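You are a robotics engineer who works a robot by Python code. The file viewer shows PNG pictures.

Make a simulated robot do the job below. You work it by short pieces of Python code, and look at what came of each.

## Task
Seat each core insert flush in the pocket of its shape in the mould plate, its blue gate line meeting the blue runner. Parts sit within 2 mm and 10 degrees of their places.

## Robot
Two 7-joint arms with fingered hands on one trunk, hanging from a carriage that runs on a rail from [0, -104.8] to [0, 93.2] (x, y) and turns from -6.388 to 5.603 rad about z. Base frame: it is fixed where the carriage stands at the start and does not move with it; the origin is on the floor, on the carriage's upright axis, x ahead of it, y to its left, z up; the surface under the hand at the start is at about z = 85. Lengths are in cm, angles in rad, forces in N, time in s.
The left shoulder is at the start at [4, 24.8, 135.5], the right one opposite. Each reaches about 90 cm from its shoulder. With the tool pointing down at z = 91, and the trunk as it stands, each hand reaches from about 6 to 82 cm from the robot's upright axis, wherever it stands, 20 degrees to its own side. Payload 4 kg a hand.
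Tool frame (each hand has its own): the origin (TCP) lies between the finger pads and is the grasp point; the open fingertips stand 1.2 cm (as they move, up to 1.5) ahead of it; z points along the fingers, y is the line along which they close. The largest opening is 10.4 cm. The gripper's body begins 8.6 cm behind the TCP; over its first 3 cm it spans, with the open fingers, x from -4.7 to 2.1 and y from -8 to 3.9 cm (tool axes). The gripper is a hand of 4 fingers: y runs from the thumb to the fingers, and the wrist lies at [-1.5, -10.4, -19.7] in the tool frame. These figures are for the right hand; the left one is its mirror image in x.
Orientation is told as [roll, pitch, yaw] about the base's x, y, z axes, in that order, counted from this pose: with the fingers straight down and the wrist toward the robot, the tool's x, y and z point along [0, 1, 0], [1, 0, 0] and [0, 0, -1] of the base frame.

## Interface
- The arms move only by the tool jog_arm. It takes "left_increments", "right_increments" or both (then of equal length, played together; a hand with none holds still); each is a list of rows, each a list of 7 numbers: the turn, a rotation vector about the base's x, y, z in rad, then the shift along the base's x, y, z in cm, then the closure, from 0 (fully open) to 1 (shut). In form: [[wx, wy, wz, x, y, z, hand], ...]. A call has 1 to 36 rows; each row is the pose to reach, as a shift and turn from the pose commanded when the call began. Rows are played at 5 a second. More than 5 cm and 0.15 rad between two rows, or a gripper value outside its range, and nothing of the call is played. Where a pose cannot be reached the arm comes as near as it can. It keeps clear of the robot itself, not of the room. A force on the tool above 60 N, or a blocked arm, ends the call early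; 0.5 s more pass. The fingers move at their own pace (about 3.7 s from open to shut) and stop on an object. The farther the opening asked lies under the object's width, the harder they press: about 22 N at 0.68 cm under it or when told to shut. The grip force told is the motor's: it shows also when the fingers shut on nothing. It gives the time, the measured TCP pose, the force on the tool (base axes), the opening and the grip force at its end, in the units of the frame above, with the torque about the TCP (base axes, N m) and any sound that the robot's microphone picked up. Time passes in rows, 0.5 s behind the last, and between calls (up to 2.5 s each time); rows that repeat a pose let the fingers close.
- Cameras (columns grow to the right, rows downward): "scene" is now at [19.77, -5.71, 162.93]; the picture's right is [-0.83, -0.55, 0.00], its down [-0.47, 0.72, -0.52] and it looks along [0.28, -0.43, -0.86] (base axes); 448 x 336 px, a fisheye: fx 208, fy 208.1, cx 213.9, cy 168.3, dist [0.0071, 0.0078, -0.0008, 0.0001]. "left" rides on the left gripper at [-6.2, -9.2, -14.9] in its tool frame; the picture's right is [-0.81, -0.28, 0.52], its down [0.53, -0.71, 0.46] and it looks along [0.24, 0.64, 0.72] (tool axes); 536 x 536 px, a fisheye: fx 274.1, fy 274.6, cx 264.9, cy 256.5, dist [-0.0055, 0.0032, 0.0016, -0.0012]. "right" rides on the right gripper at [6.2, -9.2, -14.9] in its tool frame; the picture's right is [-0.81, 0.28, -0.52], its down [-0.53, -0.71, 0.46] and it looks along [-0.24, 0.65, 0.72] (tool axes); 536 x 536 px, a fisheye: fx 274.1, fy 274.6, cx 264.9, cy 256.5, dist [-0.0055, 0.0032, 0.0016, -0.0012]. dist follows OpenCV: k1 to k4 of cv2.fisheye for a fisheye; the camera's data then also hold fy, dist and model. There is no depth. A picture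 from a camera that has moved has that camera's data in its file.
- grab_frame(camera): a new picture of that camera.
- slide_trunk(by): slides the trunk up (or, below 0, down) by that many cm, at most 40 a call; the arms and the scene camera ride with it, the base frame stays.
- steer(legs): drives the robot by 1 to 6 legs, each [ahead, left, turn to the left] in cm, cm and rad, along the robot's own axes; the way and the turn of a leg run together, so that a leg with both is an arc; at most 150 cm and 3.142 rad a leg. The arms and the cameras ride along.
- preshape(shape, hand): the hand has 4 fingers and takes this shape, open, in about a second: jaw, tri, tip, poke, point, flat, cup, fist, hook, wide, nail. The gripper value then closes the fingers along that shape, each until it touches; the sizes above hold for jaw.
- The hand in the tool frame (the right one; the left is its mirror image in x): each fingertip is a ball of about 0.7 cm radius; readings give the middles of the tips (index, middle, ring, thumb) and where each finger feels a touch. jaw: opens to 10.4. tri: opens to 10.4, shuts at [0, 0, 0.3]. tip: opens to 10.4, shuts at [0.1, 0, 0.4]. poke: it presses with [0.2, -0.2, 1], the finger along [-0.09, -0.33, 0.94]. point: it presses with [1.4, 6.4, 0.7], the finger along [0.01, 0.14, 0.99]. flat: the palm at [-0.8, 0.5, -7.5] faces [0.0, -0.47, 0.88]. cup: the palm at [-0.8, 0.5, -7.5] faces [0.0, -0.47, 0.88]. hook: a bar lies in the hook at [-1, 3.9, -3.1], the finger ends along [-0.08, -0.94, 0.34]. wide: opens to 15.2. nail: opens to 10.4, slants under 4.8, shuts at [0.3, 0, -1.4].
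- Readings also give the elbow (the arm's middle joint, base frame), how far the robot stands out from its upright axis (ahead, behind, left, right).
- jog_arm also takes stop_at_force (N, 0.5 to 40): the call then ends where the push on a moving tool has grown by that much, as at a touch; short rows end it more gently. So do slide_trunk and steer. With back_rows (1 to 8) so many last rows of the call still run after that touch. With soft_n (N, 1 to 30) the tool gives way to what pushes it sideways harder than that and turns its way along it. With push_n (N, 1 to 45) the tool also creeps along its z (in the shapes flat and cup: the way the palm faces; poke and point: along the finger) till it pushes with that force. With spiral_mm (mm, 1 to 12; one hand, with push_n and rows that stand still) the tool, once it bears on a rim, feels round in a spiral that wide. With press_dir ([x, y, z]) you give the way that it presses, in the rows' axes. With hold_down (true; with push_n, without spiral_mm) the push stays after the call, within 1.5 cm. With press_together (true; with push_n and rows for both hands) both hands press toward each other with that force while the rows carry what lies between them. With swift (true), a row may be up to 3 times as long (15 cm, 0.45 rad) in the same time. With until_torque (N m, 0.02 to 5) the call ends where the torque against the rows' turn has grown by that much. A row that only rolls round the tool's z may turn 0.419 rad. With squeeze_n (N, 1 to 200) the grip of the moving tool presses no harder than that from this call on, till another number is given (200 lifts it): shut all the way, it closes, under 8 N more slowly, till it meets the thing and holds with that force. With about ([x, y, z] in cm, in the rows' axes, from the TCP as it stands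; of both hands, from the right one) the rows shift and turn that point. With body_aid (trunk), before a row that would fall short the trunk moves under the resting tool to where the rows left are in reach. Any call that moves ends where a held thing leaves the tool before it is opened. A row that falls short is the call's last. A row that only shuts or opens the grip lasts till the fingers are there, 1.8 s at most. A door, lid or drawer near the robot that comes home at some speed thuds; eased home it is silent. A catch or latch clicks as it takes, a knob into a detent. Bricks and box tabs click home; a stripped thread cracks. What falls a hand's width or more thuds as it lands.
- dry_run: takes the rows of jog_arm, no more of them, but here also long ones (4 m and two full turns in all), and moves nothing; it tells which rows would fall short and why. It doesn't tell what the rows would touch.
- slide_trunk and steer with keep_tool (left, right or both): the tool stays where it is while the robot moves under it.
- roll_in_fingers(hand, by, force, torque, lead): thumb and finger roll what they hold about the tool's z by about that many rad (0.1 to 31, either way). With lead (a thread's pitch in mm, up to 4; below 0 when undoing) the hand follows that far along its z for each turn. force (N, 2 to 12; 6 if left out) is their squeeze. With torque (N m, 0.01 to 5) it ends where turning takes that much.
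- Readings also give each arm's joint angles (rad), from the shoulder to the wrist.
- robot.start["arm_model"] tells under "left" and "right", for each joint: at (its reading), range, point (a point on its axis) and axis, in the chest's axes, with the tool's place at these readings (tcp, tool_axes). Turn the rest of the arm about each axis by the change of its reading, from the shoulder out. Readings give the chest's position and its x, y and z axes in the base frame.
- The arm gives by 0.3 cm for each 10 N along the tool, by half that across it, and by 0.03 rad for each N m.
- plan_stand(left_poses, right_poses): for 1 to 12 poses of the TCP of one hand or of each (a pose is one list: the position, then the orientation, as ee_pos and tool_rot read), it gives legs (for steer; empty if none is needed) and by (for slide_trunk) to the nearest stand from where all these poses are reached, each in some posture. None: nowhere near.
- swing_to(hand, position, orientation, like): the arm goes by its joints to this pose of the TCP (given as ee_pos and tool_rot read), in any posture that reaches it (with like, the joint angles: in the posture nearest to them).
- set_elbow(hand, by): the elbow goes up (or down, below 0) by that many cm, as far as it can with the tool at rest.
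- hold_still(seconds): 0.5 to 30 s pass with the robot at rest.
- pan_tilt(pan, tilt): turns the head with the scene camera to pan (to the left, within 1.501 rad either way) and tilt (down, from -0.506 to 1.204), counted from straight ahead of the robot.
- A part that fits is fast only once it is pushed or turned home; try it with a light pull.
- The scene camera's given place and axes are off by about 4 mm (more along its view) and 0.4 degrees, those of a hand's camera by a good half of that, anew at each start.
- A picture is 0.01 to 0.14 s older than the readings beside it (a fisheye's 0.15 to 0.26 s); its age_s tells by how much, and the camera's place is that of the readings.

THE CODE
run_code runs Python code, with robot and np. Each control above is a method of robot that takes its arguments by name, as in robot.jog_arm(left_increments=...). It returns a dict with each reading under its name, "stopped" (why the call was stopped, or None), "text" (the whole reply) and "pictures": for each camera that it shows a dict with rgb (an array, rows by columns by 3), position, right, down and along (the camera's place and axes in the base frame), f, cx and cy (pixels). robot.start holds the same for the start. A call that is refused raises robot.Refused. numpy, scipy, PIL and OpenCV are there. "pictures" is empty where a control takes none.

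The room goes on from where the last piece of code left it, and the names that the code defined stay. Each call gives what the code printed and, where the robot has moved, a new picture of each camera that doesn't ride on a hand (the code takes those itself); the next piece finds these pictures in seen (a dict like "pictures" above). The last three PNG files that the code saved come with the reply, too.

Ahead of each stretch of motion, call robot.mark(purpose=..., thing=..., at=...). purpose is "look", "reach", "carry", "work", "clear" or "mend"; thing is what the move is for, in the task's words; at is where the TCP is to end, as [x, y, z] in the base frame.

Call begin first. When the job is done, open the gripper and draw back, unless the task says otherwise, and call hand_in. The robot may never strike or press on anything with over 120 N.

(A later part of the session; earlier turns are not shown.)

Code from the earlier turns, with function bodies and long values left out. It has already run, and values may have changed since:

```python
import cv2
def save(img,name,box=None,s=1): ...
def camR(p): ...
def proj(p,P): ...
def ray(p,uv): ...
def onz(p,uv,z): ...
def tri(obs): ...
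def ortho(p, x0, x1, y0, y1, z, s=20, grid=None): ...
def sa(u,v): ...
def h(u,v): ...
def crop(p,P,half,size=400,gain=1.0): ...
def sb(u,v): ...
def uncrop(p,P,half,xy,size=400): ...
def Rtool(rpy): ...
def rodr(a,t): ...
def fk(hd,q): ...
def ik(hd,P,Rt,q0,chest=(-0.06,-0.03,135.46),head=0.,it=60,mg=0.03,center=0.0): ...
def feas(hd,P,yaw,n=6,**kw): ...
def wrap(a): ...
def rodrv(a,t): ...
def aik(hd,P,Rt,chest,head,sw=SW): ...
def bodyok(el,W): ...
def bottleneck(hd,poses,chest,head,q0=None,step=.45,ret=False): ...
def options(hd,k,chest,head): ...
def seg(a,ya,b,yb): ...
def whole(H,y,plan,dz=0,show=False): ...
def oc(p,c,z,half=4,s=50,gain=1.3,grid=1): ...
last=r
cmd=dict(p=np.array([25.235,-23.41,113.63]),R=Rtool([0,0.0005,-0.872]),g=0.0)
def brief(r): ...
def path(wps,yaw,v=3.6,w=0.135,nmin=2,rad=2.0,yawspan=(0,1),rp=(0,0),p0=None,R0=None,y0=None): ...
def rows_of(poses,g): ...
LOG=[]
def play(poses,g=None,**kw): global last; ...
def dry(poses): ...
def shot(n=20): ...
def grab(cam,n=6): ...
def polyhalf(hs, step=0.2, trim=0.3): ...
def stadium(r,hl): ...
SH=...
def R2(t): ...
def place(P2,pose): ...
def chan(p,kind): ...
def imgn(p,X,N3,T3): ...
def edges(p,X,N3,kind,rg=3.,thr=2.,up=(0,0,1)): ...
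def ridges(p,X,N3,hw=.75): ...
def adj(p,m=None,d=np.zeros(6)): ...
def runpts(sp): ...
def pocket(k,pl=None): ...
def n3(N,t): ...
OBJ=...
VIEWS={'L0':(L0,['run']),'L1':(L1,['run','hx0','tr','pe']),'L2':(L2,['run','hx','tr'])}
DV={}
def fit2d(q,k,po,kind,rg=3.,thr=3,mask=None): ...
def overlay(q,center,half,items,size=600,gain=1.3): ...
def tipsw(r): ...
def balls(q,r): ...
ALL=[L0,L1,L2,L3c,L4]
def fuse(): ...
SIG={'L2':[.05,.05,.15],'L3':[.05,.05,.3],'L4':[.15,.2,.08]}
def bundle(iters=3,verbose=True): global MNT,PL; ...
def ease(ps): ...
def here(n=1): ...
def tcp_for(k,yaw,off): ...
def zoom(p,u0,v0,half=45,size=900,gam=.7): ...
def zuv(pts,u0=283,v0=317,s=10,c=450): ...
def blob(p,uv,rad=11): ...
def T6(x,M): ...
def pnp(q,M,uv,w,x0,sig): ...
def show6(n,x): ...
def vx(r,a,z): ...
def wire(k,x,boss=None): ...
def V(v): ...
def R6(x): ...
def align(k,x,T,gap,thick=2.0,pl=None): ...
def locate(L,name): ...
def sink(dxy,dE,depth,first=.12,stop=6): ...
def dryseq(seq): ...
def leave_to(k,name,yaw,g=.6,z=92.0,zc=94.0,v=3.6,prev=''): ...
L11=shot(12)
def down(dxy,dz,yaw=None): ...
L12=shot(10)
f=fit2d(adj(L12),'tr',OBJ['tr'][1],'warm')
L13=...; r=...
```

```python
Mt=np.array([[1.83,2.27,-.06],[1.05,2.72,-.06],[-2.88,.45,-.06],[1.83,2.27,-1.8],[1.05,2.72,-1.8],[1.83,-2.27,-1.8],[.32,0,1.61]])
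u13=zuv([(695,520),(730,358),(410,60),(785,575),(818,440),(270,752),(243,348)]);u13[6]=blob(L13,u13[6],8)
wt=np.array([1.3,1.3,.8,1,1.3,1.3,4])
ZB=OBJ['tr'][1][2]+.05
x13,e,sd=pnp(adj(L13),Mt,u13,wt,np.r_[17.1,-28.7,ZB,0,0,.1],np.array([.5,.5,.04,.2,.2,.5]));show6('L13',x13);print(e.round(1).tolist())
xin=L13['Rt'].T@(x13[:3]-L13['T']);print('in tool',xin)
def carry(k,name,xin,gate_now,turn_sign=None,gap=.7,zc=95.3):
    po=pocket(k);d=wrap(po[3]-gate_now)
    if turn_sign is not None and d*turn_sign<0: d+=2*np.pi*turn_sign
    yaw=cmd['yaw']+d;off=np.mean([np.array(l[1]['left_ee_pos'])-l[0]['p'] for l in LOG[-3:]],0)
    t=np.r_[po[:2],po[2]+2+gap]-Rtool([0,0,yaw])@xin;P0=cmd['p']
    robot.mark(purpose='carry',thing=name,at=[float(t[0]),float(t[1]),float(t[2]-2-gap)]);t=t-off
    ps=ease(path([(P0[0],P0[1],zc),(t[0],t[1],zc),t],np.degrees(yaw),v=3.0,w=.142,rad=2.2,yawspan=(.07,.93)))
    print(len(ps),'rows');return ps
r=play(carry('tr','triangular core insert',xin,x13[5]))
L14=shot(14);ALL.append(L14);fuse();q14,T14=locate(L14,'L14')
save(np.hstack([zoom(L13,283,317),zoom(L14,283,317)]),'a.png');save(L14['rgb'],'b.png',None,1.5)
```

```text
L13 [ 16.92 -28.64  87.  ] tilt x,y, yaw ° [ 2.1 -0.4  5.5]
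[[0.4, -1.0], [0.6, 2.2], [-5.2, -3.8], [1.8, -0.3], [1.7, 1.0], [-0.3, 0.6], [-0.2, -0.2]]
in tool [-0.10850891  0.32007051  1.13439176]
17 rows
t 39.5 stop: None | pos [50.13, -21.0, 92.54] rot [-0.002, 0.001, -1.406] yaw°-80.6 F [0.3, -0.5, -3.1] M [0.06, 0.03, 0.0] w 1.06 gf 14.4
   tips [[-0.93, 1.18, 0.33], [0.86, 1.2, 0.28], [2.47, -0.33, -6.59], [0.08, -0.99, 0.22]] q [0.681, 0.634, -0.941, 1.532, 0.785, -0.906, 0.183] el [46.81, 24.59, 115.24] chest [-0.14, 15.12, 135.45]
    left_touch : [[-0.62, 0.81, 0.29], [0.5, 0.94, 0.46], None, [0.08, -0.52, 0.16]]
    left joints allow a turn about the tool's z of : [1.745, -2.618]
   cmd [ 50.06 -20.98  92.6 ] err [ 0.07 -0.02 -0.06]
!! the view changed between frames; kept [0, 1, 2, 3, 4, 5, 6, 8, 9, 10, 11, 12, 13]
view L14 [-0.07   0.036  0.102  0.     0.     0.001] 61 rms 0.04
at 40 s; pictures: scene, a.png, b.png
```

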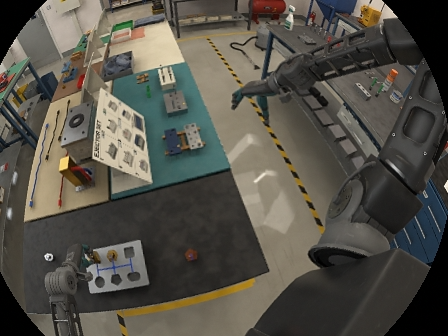

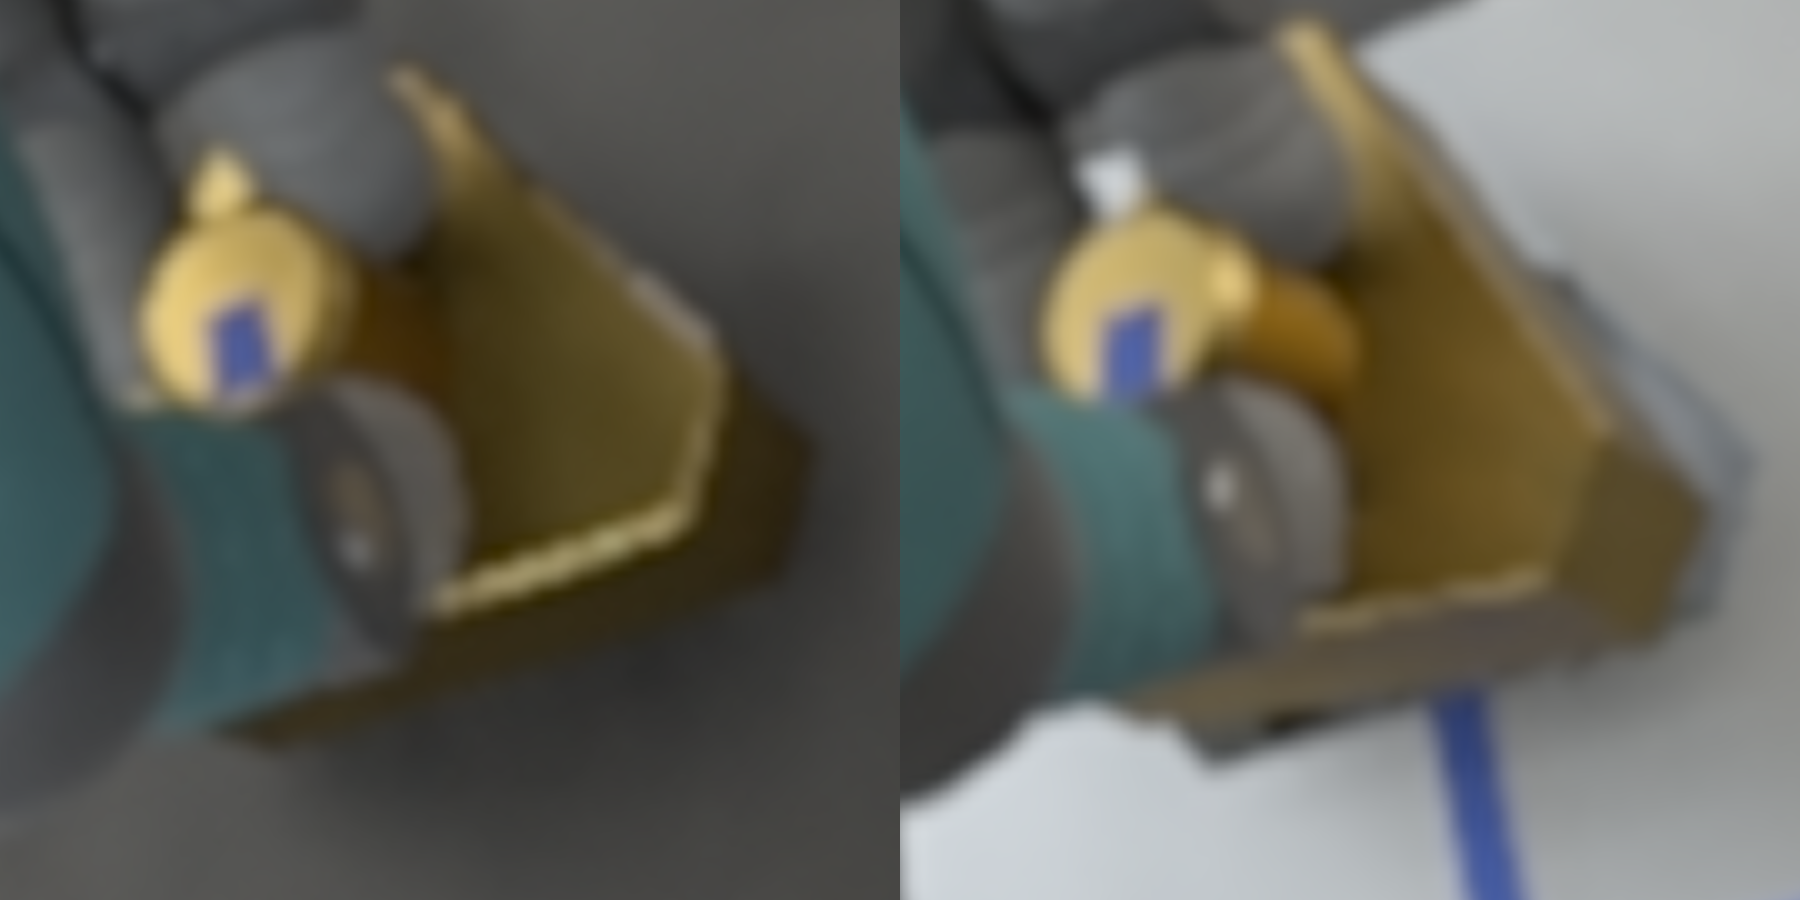

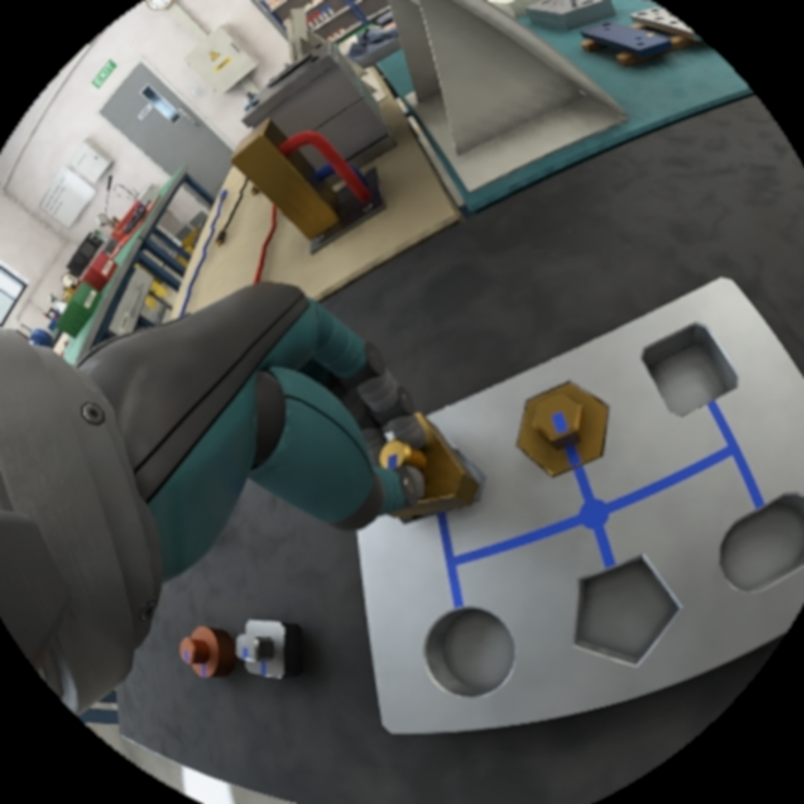

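```python
for v in('L3','L2','L1'):
    q=V(v);po=OBJ['tr'][1];P,N=SH['tr'];uv,n,ok=edges(q,place(P+N*.08,po),n3(N,po[3]),'warm',thr=4)
    X=(onz(q,uv,po[2])[:,:2]-po[:2])@R2(po[3]);d=(X*N).sum(1);a=np.round(np.degrees(np.arctan2(N[:,1],N[:,0])))%360
    print(v,[round(float(np.median(d[ok&(a==b)])),2) for b in range(0,360,60)])
u14=zuv([(652,580),(715,425),(420,18),(755,650),(808,505),(265,728),(233,357)]);u14[6]=blob(L14,u14[6],8)
for a,b in((1.83,2.88),(1.83,2.82)):
    s=(b-a/2)/.866;t=(a-b/2)/.866;v2=R2(np.radians(60))@[b,t]
    Mt=np.array([[a,s,-.06],[*v2,-.06],[-b,t,-.06],[a,s,-1.8],[*v2,-1.8],[a,-s,-1.8],[.32,0,1.61]])
    w13=wt.copy();w13[2]=0
    x13,e,sd=pnp(adj(L13),Mt,u13,w13,np.r_[17.1,-28.7,ZB,0,0,.1],np.array([.5,.5,.04,.2,.2,.5]));show6('L13',x13);print(e.round(1).tolist())
    xin=L13['Rt'].T@(x13[:3]-L13['T']);print('in tool',xin)
    pred=T14+L14['Rt']@xin
    x14,e,sd=pnp(q14,Mt,u14,wt,np.r_[pred,0,0,1.4],np.array([.5,.5,.06,.2,.2,.5]));show6('L14',x14);print(e.round(1).tolist(),pred,'in tool',L14['Rt'].T@(x14[:3]-T14))
    print('bottom',T6(x14,np.array([[0,0,-2]])),'pocket',pocket('tr'))
save(overlay(q14,T14-[0,0,1.5],50,[(wire('tr',x14,stadium(.8,0)[0]*.85),(0,255,0)),(place(SH['tr'][0],pocket('tr')),(255,0,0))],size=900),'a.png')
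```

```text
L3 [1.88, 2.81, 1.89, 2.84, 1.88, 2.8]
L2 [1.89, 2.8, 1.89, 2.85, 1.88, 2.79]
L1 [1.9, 2.83, 1.93, 2.85, 1.91, 2.86]
L13 [ 16.9  -28.68  87.02] tilt x,y, yaw ° [0.5 1.2 6.2]
[[0.6, -1.4], [0.5, 1.7], [-6.8, -4.4], [1.2, -1.3], [0.9, 0.1], [-1.2, 0.0], [-0.2, 0.0]]
in tool [-0.07401393  0.35016161  1.11228617]
L14 [ 50.09 -21.21  91.39] tilt x,y, yaw ° [ 0.9  4.5 81.1]
[[1.1, -0.6], [0.2, 2.2], [-1.0, -0.2], [2.3, -2.1], [2.0, 0.6], [-1.5, 0.0], [-0.3, -0.1]] [ 50.09331003 -21.26172842  91.48225532] in tool [-0.07169269  0.29527376  1.20259083]
bottom [[ 49.93051462 -21.17431962  89.39830017]] pocket [ 50.17192052 -21.37617455  88.77085581   1.57298666]
L13 [ 16.92 -28.66  87.04] tilt x,y, yaw ° [0.4 0.8 6.3]
[[-0.1, -0.9], [0.1, 1.3], [-6.1, -3.6], [0.4, -0.6], [0.5, -0.2], [-0.4, 0.2], [-0.0, 0.0]]
in tool [-0.08526715  0.32276403  1.09596113]
L14 [ 50.06 -21.17  91.45] tilt x,y, yaw ° [ 0.8  3.8 81.2]
[[0.4, -0.2], [-0.0, 1.6], [-0.7, 0.4], [1.5, -1.7], [1.5, 0.1], [-1.1, 0.1], [-0.2, -0.1]] [ 50.07774889 -21.23653616  91.49859454] in tool [-0.08887415  0.25905715  1.14825884]
bottom [[ 49.92978393 -21.14716355  89.45096448]] pocket [ 50.17192052 -21.37617455  88.77085581   1.57298666]
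at 40 s; pictures: a.png
```

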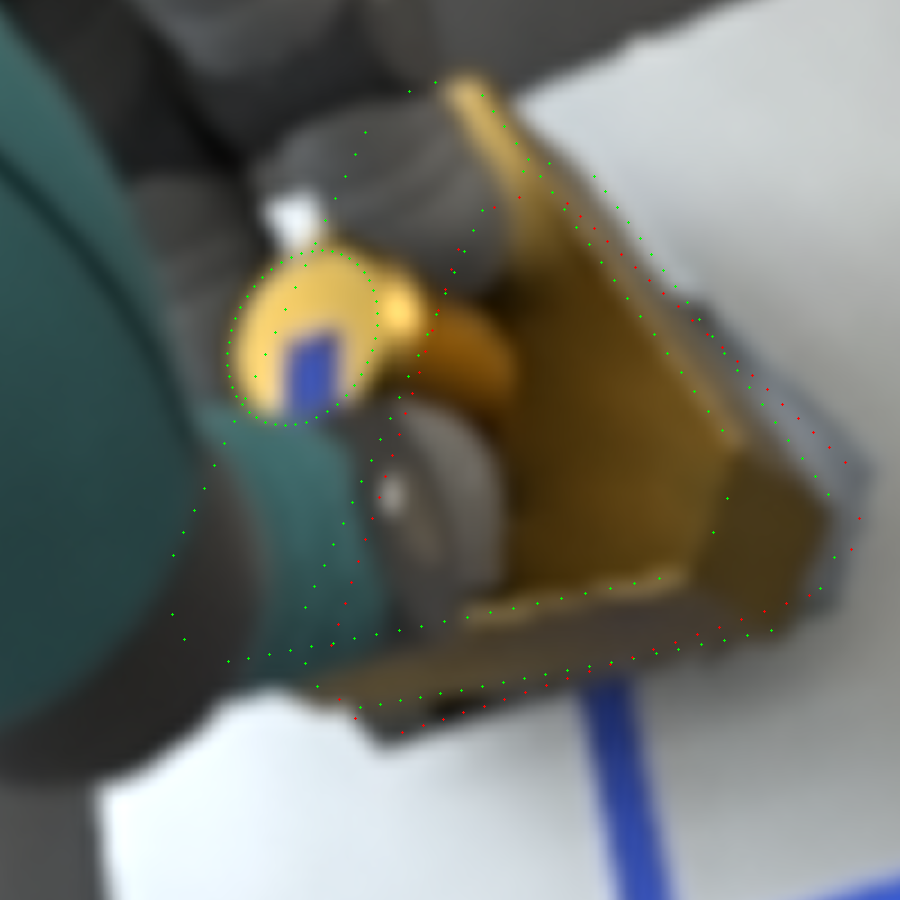

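```python
a,b=1.86,2.79;SH['tr']=polyhalf([(an,a if an%120==0 else b) for an in range(0,360,60)])
s=(b-a/2)/.866;t=(a-b/2)/.866;v2=R2(np.radians(60))@[b,t]
Mt=np.array([[a,s,-.06],[*v2,-.06],[-b,t,-.06],[a,s,-1.8],[*v2,-1.8],[a,-s,-1.8],[.32,0,1.61]])
x13,e,sd=pnp(adj(L13),Mt,u13,w13,np.r_[17.1,-28.7,ZB,0,0,.1],np.array([.5,.5,.04,.2,.2,.5]));show6('L13',x13);print(e.round(1).tolist())
x14,e,sd=pnp(q14,Mt,u14,wt,np.r_[pred,0,0,1.4],np.array([.5,.5,.06,.2,.2,.5]));show6('L14',x14);print(e.round(1).tolist())
xin=L14['Rt'].T@(x14[:3]-T14);print(xin)
P,E=align('tr',x14,T14,.25)
r=play(ease(path([P],np.degrees(E[2]),rp=E[:2],w=.1)))
L15=shot(14);ALL.append(L15);fuse();q15,T15=locate(L15,'L15')
def track(La,Lb,u,rad=7):
    A=np.log(La['rgb']+8).astype(np.float32);B=np.log(Lb['rgb']+8).astype(np.float32);out=[]
    for p in u:
        best=None;a=cv2.getRectSubPix(A,(2*rad+1,)*2,tuple(map(float,p)));a=a-a.mean((0,1))
        f=lambda d:(lambda b:(b-b.mean((0,1))-a).ravel())(cv2.getRectSubPix(B,(2*rad+1,)*2,tuple(map(float,p+d))))
        g=[(np.abs(f(np.array([i,j]))).sum(),i,j) for i in np.arange(-3,3.1,.25) for j in np.arange(-3,3.1,.25)];out.append(min(g)[1:])
    return np.array(out)
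print(track(L14,L15,u14,5).tolist())
save(np.hstack([zoom(L14,283,317),zoom(L15,283,317)]),'a.png')
```

```text
L13 [ 16.92 -28.66  87.05] tilt x,y, yaw ° [0.1 0.8 6.3]
[[-0.7, -0.1], [-0.1, 0.6], [-5.3, -3.6], [-0.2, 0.1], [0.2, -0.7], [-0.0, 0.4], [0.1, -0.0]]
L14 [ 50.06 -21.17  91.46] tilt x,y, yaw ° [ 0.5  3.3 81.2]
[[-0.1, 0.5], [0.0, 0.9], [-0.2, 0.5], [0.7, -1.1], [1.3, -0.7], [-1.0, 0.3], [-0.1, -0.1]]
[-0.08873035  0.25418475  1.13166606]
shift [ 0.   -0.2  -0.44] to [ 50.06 -21.18  92.16] [  3.2  -1.  -71.5]
t 40.8 stop: None | pos [50.23, -21.14, 92.07] rot [0.061, -0.017, -1.25] yaw°-71.6 F [0.0, -0.6, -2.2] M [0.03, 0.01, 0.0] w 0.99 gf 14.2
   tips [[-0.9, 1.1, 0.42], [0.86, 1.2, 0.28], [2.47, -0.33, -6.59], [-0.01, -0.95, 0.19]] q [0.642, 0.599, -0.932, 1.573, 0.532, -0.97, 0.428] el [45.93, 24.32, 113.87] chest [-0.14, 15.13, 135.45]
    left_touch : [[-0.59, 0.96, 0.36], [0.49, 0.95, 0.33], None, [-0.02, -0.57, 0.19]]
    left joints allow a turn about the tool's z of : [1.92, -2.443]
   cmd [ 50.06 -21.18  92.16] err [ 0.17  0.04 -0.09]
!! the view changed between frames; kept [0, 1, 2, 3, 4, 5, 8, 9, 12, 13]
view L15 [-0.1   -0.055  0.083 -0.    -0.     0.001] 63 rms 0.05
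[[2.0, -1.5], [3.0, 0.75], [0.0, 0.0], [3.0, 2.75], [3.0, -3.0], [0.25, -0.25], [1.0, -0.75]]
at 41 s; pictures: scene, a.png
```

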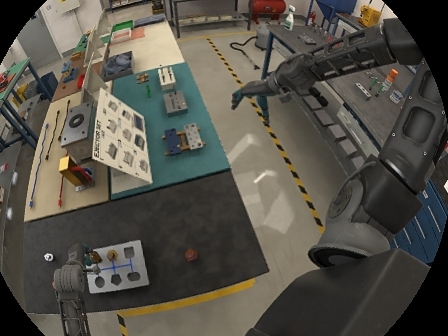

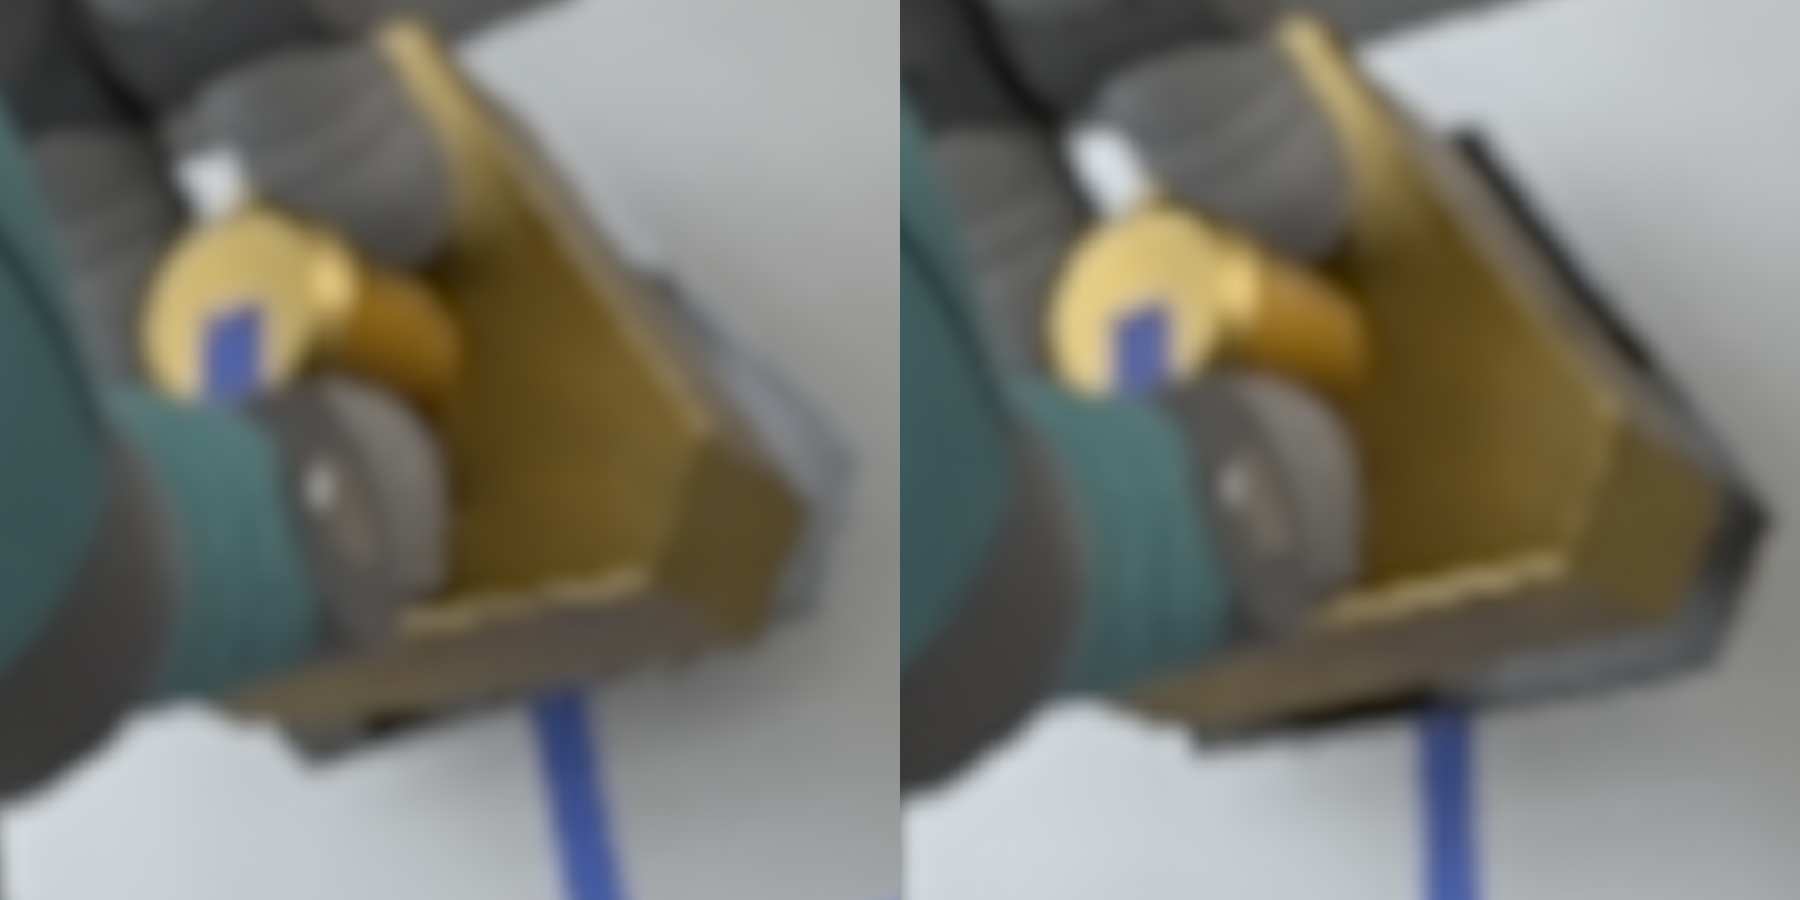

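```python
u15=zuv([(672,563),(730,408),(412,15),(772,625),(825,485),(275,732),(242,350)]);u15[6]=blob(L15,u15[6],8)
pred=T15+L15['Rt']@xin
x15,e,sd=pnp(q15,Mt,u15,wt,np.r_[pred,0,0,1.57],np.array([.5,.5,.05,.2,.2,.5]));show6('L15',x15);print(e.round(1).tolist(),pred)
bot=T6(x15,np.array([[0,0,-2]]))[0];po=pocket('tr');print('bottom',bot,'pocket',po)
for k in('pe','ci','sq'):
    f=fit2d(q15,k,pocket(k),'dark');print(k,(f[0]-pocket(k)).round(3),f[1:])
f=fit2d(q15,'hx',pocket('hx'),'warm');print('hx seated',(f[0]-pocket('hx')).round(3),f[1:])
save(overlay(q15,T15-[0,0,1.5],50,[(wire('tr',x15),(0,255,0)),(place(SH['tr'][0],po),(255,0,0))],size=900),'a.png')
```

```text
L15 [ 50.22 -21.49  91.05] tilt x,y, yaw ° [-0.3 -0.6 92.4]
[[-0.3, 0.4], [-0.2, 0.6], [-0.2, 0.4], [0.6, -0.5], [0.7, -0.7], [-0.5, 0.3], [0.0, -0.0]] [ 50.25832667 -21.46056391  91.05974327]
bottom [ 50.23814601 -21.49750758  89.05165346] pocket [ 50.17192052 -21.37617455  88.77085581   1.57298666]
pe [-0.005 -0.004  0.    -0.   ] (np.float64(-0.019598779954371558), np.int64(60), np.float64(0.15461627078160248))
ci [-0.061 -0.011  0.    -0.   ] (np.float64(0.030594392462326047), np.int64(45), np.float64(0.41999740369337996))
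sq [ 0.045 -0.094  0.    -0.006] (np.float64(0.0026286746281421725), np.int64(41), np.float64(0.19655054134941363))
hx seated [ 0.014 -0.001  0.    -0.012] (np.float64(0.027393706310857385), np.int64(60), np.float64(0.39761291840934165))
at 41 s; pictures: a.png
```

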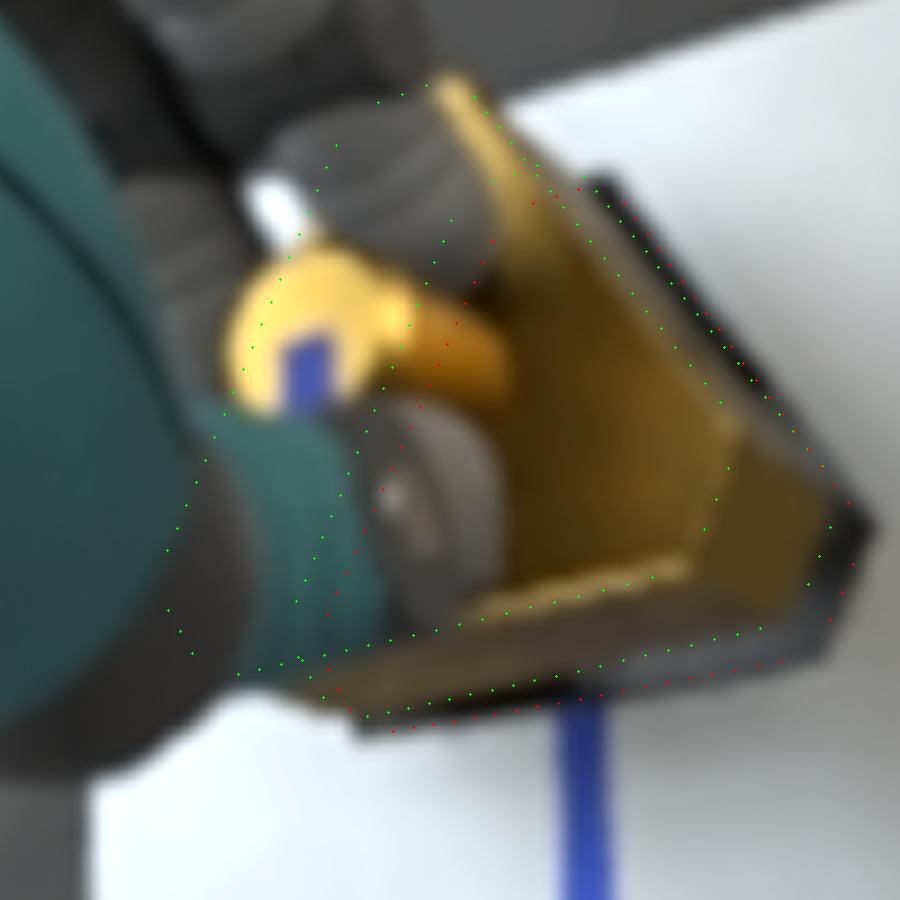

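```python
robot.mark(purpose='work',thing='triangular core insert into its pocket',at=[50.15,-21.05,89.85])
r=sink([-.06,.11],np.radians([0,0,-2.3]),2.35,first=.08,stop=8)
L16=shot(10);ALL.append(L16);fuse();q16,T16=locate(L16,'L16')
save(zoom(L16,283,317),'a.png')
```

```text
t 43.3 stop: None | pos [50.09, -21.19, 89.72] rot [0.057, -0.021, -1.289] yaw°-73.9 F [-0.2, 0.2, -0.8] M [0.0, 0.01, 0.01] w 0.99 gf 13.7
   tips [[-0.86, 1.29, 0.3], [0.86, 1.2, 0.28], [2.47, -0.33, -6.59], [-0.1, -0.94, 0.22]] q [0.623, 0.59, -0.946, 1.522, 0.548, -0.897, 0.375] el [45.39, 24.54, 113.33] chest [-0.13, 15.13, 135.45]
    left_touch : [[-0.5, 0.99, 0.45], [0.5, 1.01, 0.29], None, [-0.07, -0.47, 0.19]]
    left joints allow a turn about the tool's z of : [1.745, -2.443]
   cmd [ 50.   -21.07  89.81] err [ 0.09 -0.12 -0.09]
view L16 [ 0.022 -0.007  0.136 -0.    -0.001  0.001] 66 rms 0.05
at 43 s; pictures: scene, a.png
```

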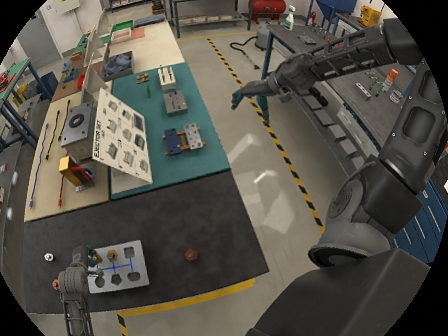

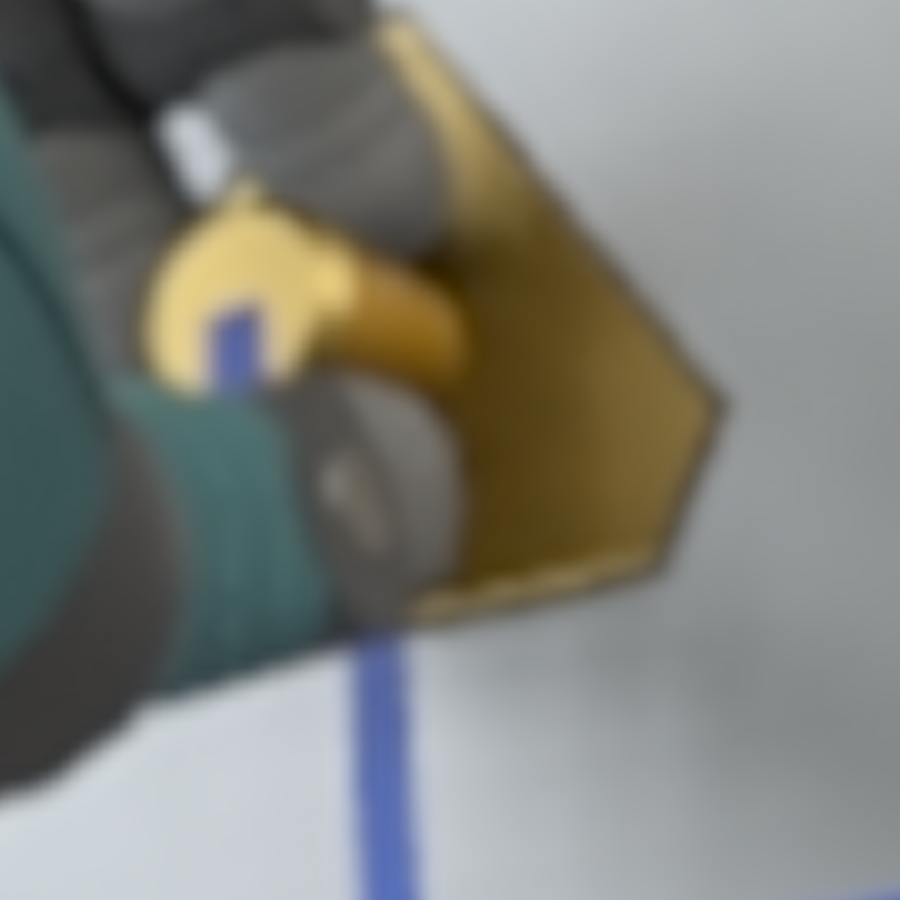

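```python
P0,E0=here()[0]
r=play([(P0-[0,0,.12],E0),(P0-[0,0,.22],E0)],stop_at_force=9)
def leave_to(k,name,yaw,g=.6,z=92.0,zc=94.0,v=3.6,prev='',up=.3):
    P0,E0=here()[0];c=OBJ[k][1]
    robot.mark(purpose='clear',thing=prev,at=[float(P0[0]),float(P0[1]),zc])
    play([(P0+[0,0,up*.6],E0),(P0+[0,0,up],E0),(P0+[0,0,up],E0)],g)
    if last['left_grip_width']<3: print('still closed');return last
    robot.mark(purpose='reach',thing=name,at=[float(c[0]),float(c[1]),88.1])
    return play(ease(path([(P0[0],P0[1],zc),(c[0],c[1],zc+.5),(c[0],c[1],z)],yaw,v=v,w=.142,rad=2,yawspan=(.06,.94))),g)
if r['left_wrist_force'][2]>1 or r['stopped']:
    r=leave_to('pe','pentagonal core insert',-180.1,g=.57,prev='triangular core insert')
    L17=shot(12);ALL.append(L17);fuse()
    print(fit2d(adj(L17),'pe',OBJ['pe'][1],'warm'),OBJ['pe'][1],L17['T'])
    save(L17['rgb'],'a.png',None,1.5)
```

```text
t 44.0 stop: None | pos [50.08, -21.22, 89.68] rot [0.056, -0.022, -1.289] yaw°-73.9 F [-0.6, 0.9, 3.9] M [0.04, 0.03, -0.05] w 1.09 gf 14.1
   tips [[-0.8, 1.21, 0.25], [0.91, 1.07, 0.31], [2.47, -0.33, -6.59], [-0.06, -1.04, 0.2]] q [0.623, 0.588, -0.946, 1.52, 0.548, -0.894, 0.375] el [45.43, 24.46, 113.19] chest [-0.12, 15.12, 135.46]
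    left_touch : [[-0.59, 0.91, 0.47], [0.5, 0.98, 0.35], None, [-0.04, -0.58, 0.26]]
    left joints allow a turn about the tool's z of : [1.745, -2.443]
   cmd [ 50.   -21.07  89.59] err [ 0.08 -0.15  0.09]
t 45.1 stop: None | pos [50.07, -21.12, 89.91] rot [0.059, -0.021, -1.289] yaw°-73.9 F [-0.1, -0.5, 0.5] M [0.01, 0.0, -0.02] w 4.49 gf 0.0
   tips [[-0.95, 3.02, 0.43], [0.87, 3.0, 0.4], [2.56, -0.68, -5.83], [-0.04, -3.33, 0.32]] q [0.623, 0.588, -0.944, 1.524, 0.545, -0.899, 0.377] el [45.43, 24.46, 113.19] chest [-0.12, 15.12, 135.45]
    left joints allow a turn about the tool's z of : [1.745, -2.443]
   cmd [ 50.   -21.07  89.89] err [ 0.07 -0.05  0.02]
t 49.0 stop: None | pos [13.66, -15.56, 91.81] rot [0.002, -0.002, 3.134] yaw°179.6 F [-0.4, -0.2, 0.2] M [0.01, -0.01, 0.03] w 4.6 gf 0.0
   tips [[-0.85, 2.82, 0.42], [0.87, 3.0, 0.4], [2.5, -0.73, -5.54], [0.0, -3.02, 0.31]] q [0.808, 0.274, -1.367, 1.625, 1.408, -1.239, -1.1] el [41.3, 13.55, 113.69] chest [-0.13, 15.12, 135.43]
    left joints allow a turn about the tool's z of : [2.443, -2.793]
   cmd [ 13.49 -15.54  92.  ] err [ 0.17 -0.02 -0.19]
(array([ 13.54470433, -15.42134488,  86.99233882,   1.56995064]), np.float64(0.002460696096336434), np.int64(49), np.float64(0.29870615038186876)) [ 13.49276558 -15.5394205   86.99233882   1.56905293] [ 13.58601456 -15.59329818  91.85307907]
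at 49 s; pictures: scene, a.png
```

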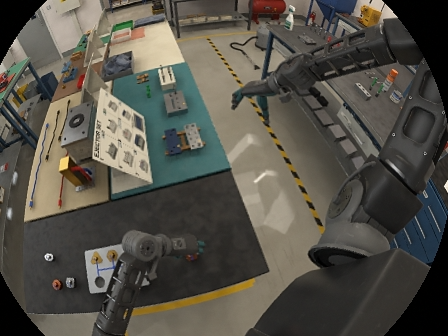

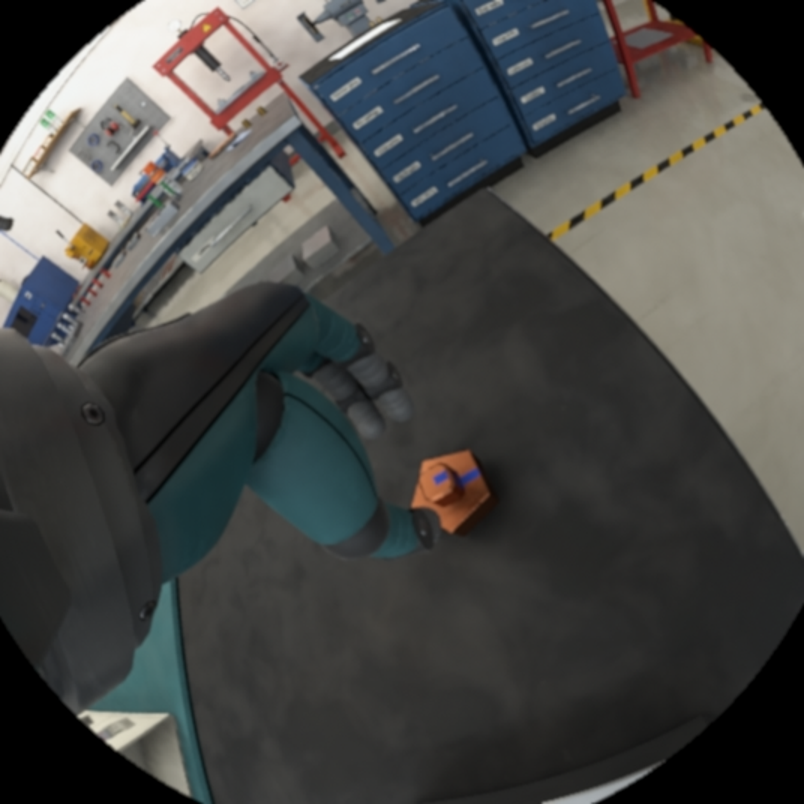

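```python
r=down([0,.11],-3.72)
L18=shot(10);ALL.append(L18);fuse()
f=fit2d(adj(L18),'pe',OBJ['pe'][1],'warm');print(f,L18['T'])
if r['stopped'] is None and f[2]>20 and np.linalg.norm(f[0][:2]-L18['T'][:2])<.35:
    r=play(here(3),[.85,1.0,1.0],squeeze_n=14)
    L19=shot(10);ALL.append(L19);fuse()
    save(np.hstack([zoom(L18,283,317),zoom(L19,283,317)]),'a.png')
else: save(L18['rgb'],'a.png',None,2)
```

```text
t 51.0 stop: None | pos [13.58, -15.63, 88.26] rot [0.002, -0.002, 3.136] yaw°179.7 F [0.1, -0.2, -0.1] M [0.0, 0.01, 0.0] w 4.6 gf 0.1
   tips [[-0.85, 2.82, 0.42], [0.87, 3.0, 0.4], [2.5, -0.73, -5.54], [0.0, -3.02, 0.31]] q [0.766, 0.257, -1.388, 1.546, 1.386, -1.196, -1.166] el [40.09, 13.85, 112.59] chest [-0.13, 15.12, 135.43]
    left joints allow a turn about the tool's z of : [2.269, -2.793]
   cmd [ 13.49 -15.43  88.28] err [ 0.09 -0.2  -0.02]
(array([ 13.35029257, -15.51123282,  86.99233882,   1.56582135]), np.float64(0.008184676509112308), np.int64(51), np.float64(0.7908350144766253)) [ 13.57114003 -15.56420983  88.29398007]
t 52.7 stop: None | pos [13.54, -15.6, 88.28] rot [0.002, -0.003, 3.136] yaw°179.7 F [-1.0, -0.3, -0.4] M [0.0, 0.0, 0.0] w 1.58 gf 14.3
   tips [[-0.88, 1.29, 0.32], [0.91, 1.32, 0.28], [2.47, -0.73, -6.27], [0.0, -1.41, 0.23]] q [0.766, 0.257, -1.388, 1.546, 1.388, -1.196, -1.168] el [40.09, 13.85, 112.59] chest [-0.13, 15.13, 135.43]
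    left_mean force : [-0.16, 0.11, -0.06]
    left_touch : [[-0.59, 0.93, 0.33], [0.71, 0.85, 0.36], None, [-0.03, -0.85, 0.29]]
    right_mean force : [0.11, 0.04, -0.02]
    left joints allow a turn about the tool's z of : [2.269, -2.793]
   cmd [ 13.49 -15.43  88.28] err [ 0.05 -0.17  0.  ]
at 53 s; pictures: scene, a.png
```

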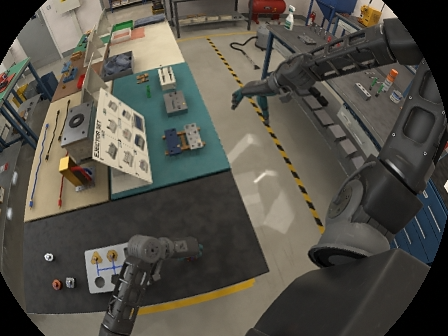

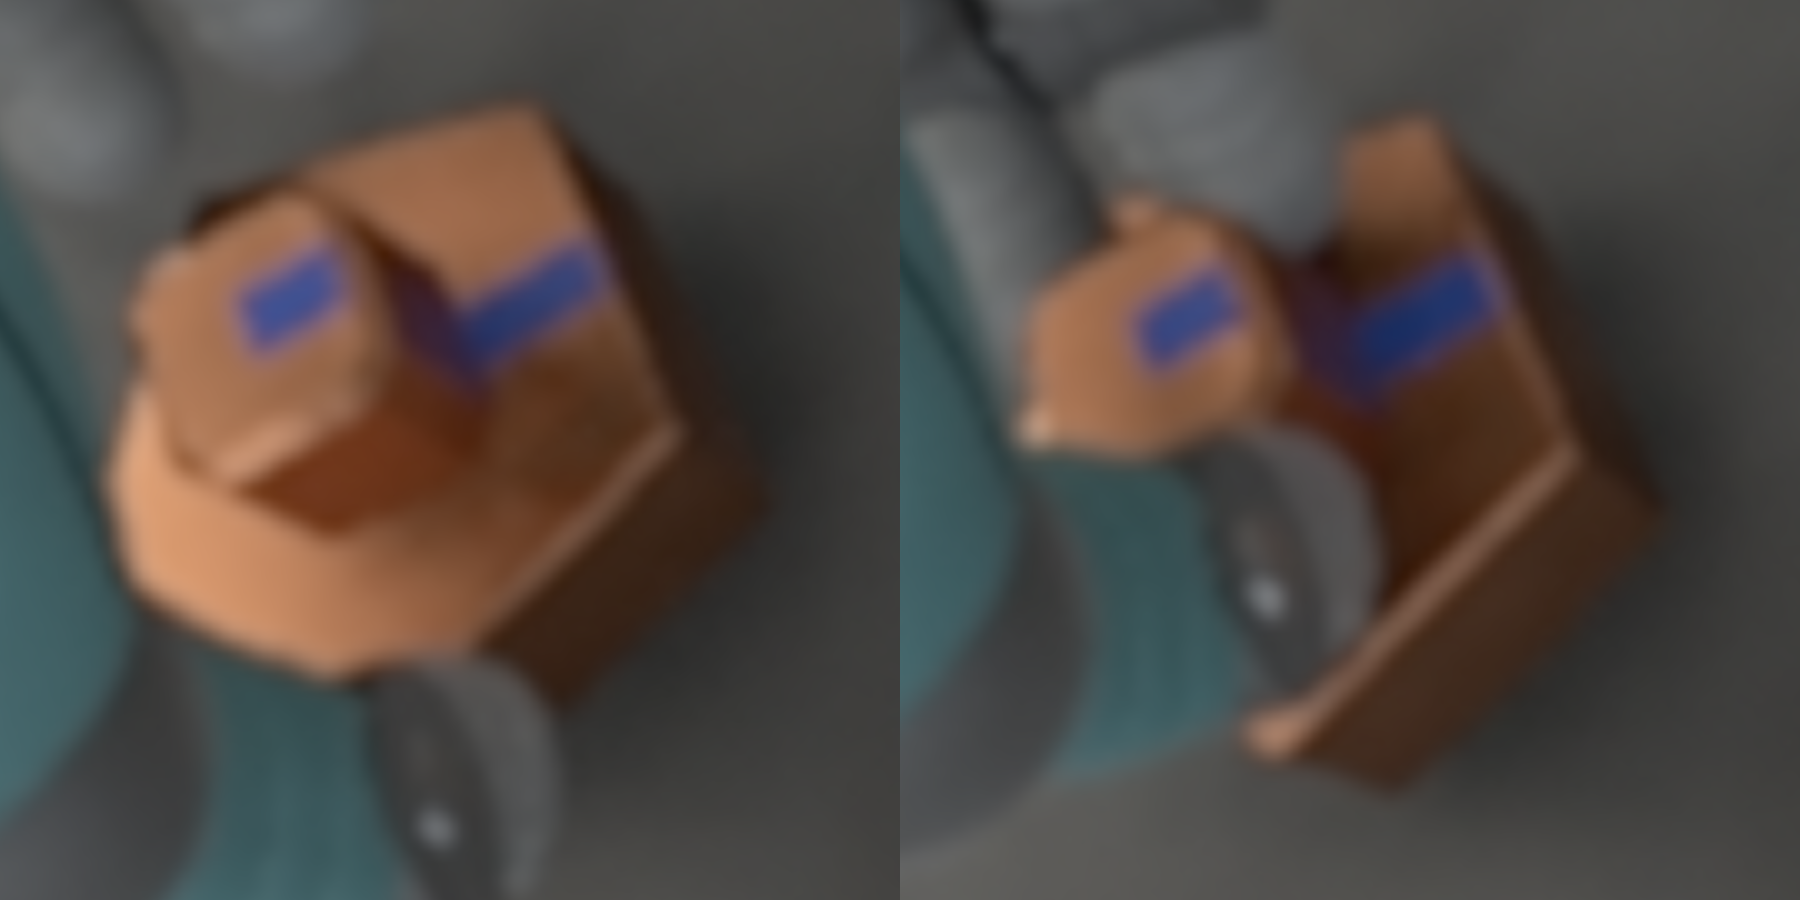

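```python
Mp=np.array([vx(2.47,36,-.06),vx(2.47,-36,-.06),vx(2.47,-108,-.06),vx(2.47,36,-1.8),vx(2.47,-36,-1.8),vx(2.47,-108,-1.8),[.42,0,1.61],[1.92,0,0]])
u19=zuv([(538,112),(685,455),(385,762),(625,210),(770,520),(495,803),(287,320),(588,283)]);u19[6]=blob(L19,u19[6],8)
wp=np.array([1.3,1.3,1.3,.5,1.2,1.3,4,1.3])
x19,e,sd=pnp(adj(L19),Mp,u19,wp,np.r_[13.5,-15.5,ZB,0,0,1.57],np.array([.5,.5,.05,.2,.2,.5]));show6('L19',x19);print(e.round(1).tolist())
xin=L19['Rt'].T@(x19[:3]-L19['T']);print('in tool',xin)
ps=carry('pe','pentagonal core insert',xin,x19[5],+1,gap=.6)
d=robot.dry_run(left_increments=rows_of(ps,1.0));print(d['text'])
if d['text'].startswith('every row') and abs(x19[5]-1.57)<.1:
    r=play(ps)
    L20=shot(14);ALL.append(L20);fuse();q20,T20=locate(L20,'L20')
    save(np.hstack([zoom(L19,283,317),zoom(L20,283,317)]),'a.png');save(L20['rgb'],'b.png',None,1.5)
```

```text
L19 [ 13.45 -15.57  87.06] tilt x,y, yaw ° [ 1.7 -0.8 90.1]
[[-0.7, 0.8], [-1.1, -0.1], [-0.8, -0.4], [1.2, -0.7], [0.6, -0.2], [0.5, -0.2], [0.2, 0.0], [-0.1, 0.0]]
in tool [0.02371915 0.08195517 1.24836445]
27 rows
every row is in reach
left fingertips at the last pose, as now bent (base frame): [[44.2, -13.1, 92.4], [44.2, -11.3, 92.4], [42.2, -9.7, 99.0], [41.5, -12.2, 92.5]]
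t 58.4 stop: None | pos [42.93, -12.23, 92.75] rot [0.003, 0.0, -0.006] yaw°-0.3 F [-0.2, -0.7, -3.0] M [0.03, 0.02, 0.01] w 1.52 gf 14.5
   tips [[-0.91, 1.21, 0.29], [0.87, 1.38, 0.47], [2.53, -0.4, -6.57], [0.0, -1.41, 0.23]] q [0.33, 0.328, -0.771, 1.829, -0.192, -1.854, 1.524] el [35.84, 23.53, 106.72] chest [-0.13, 15.13, 135.38]
    left_touch : [[-0.55, 0.89, 0.3], [0.71, 0.93, 0.38], None, [-0.09, -0.93, 0.17]]
    left joints allow a turn about the tool's z of : [4.887, -0.524]
   cmd [ 42.78 -12.13  92.69] err [ 0.15 -0.1   0.06]
view L20 [-0.09  -0.014  0.128  0.    -0.001  0.003] 68 rms 0.04
at 58 s; pictures: scene, a.png, b.png
```

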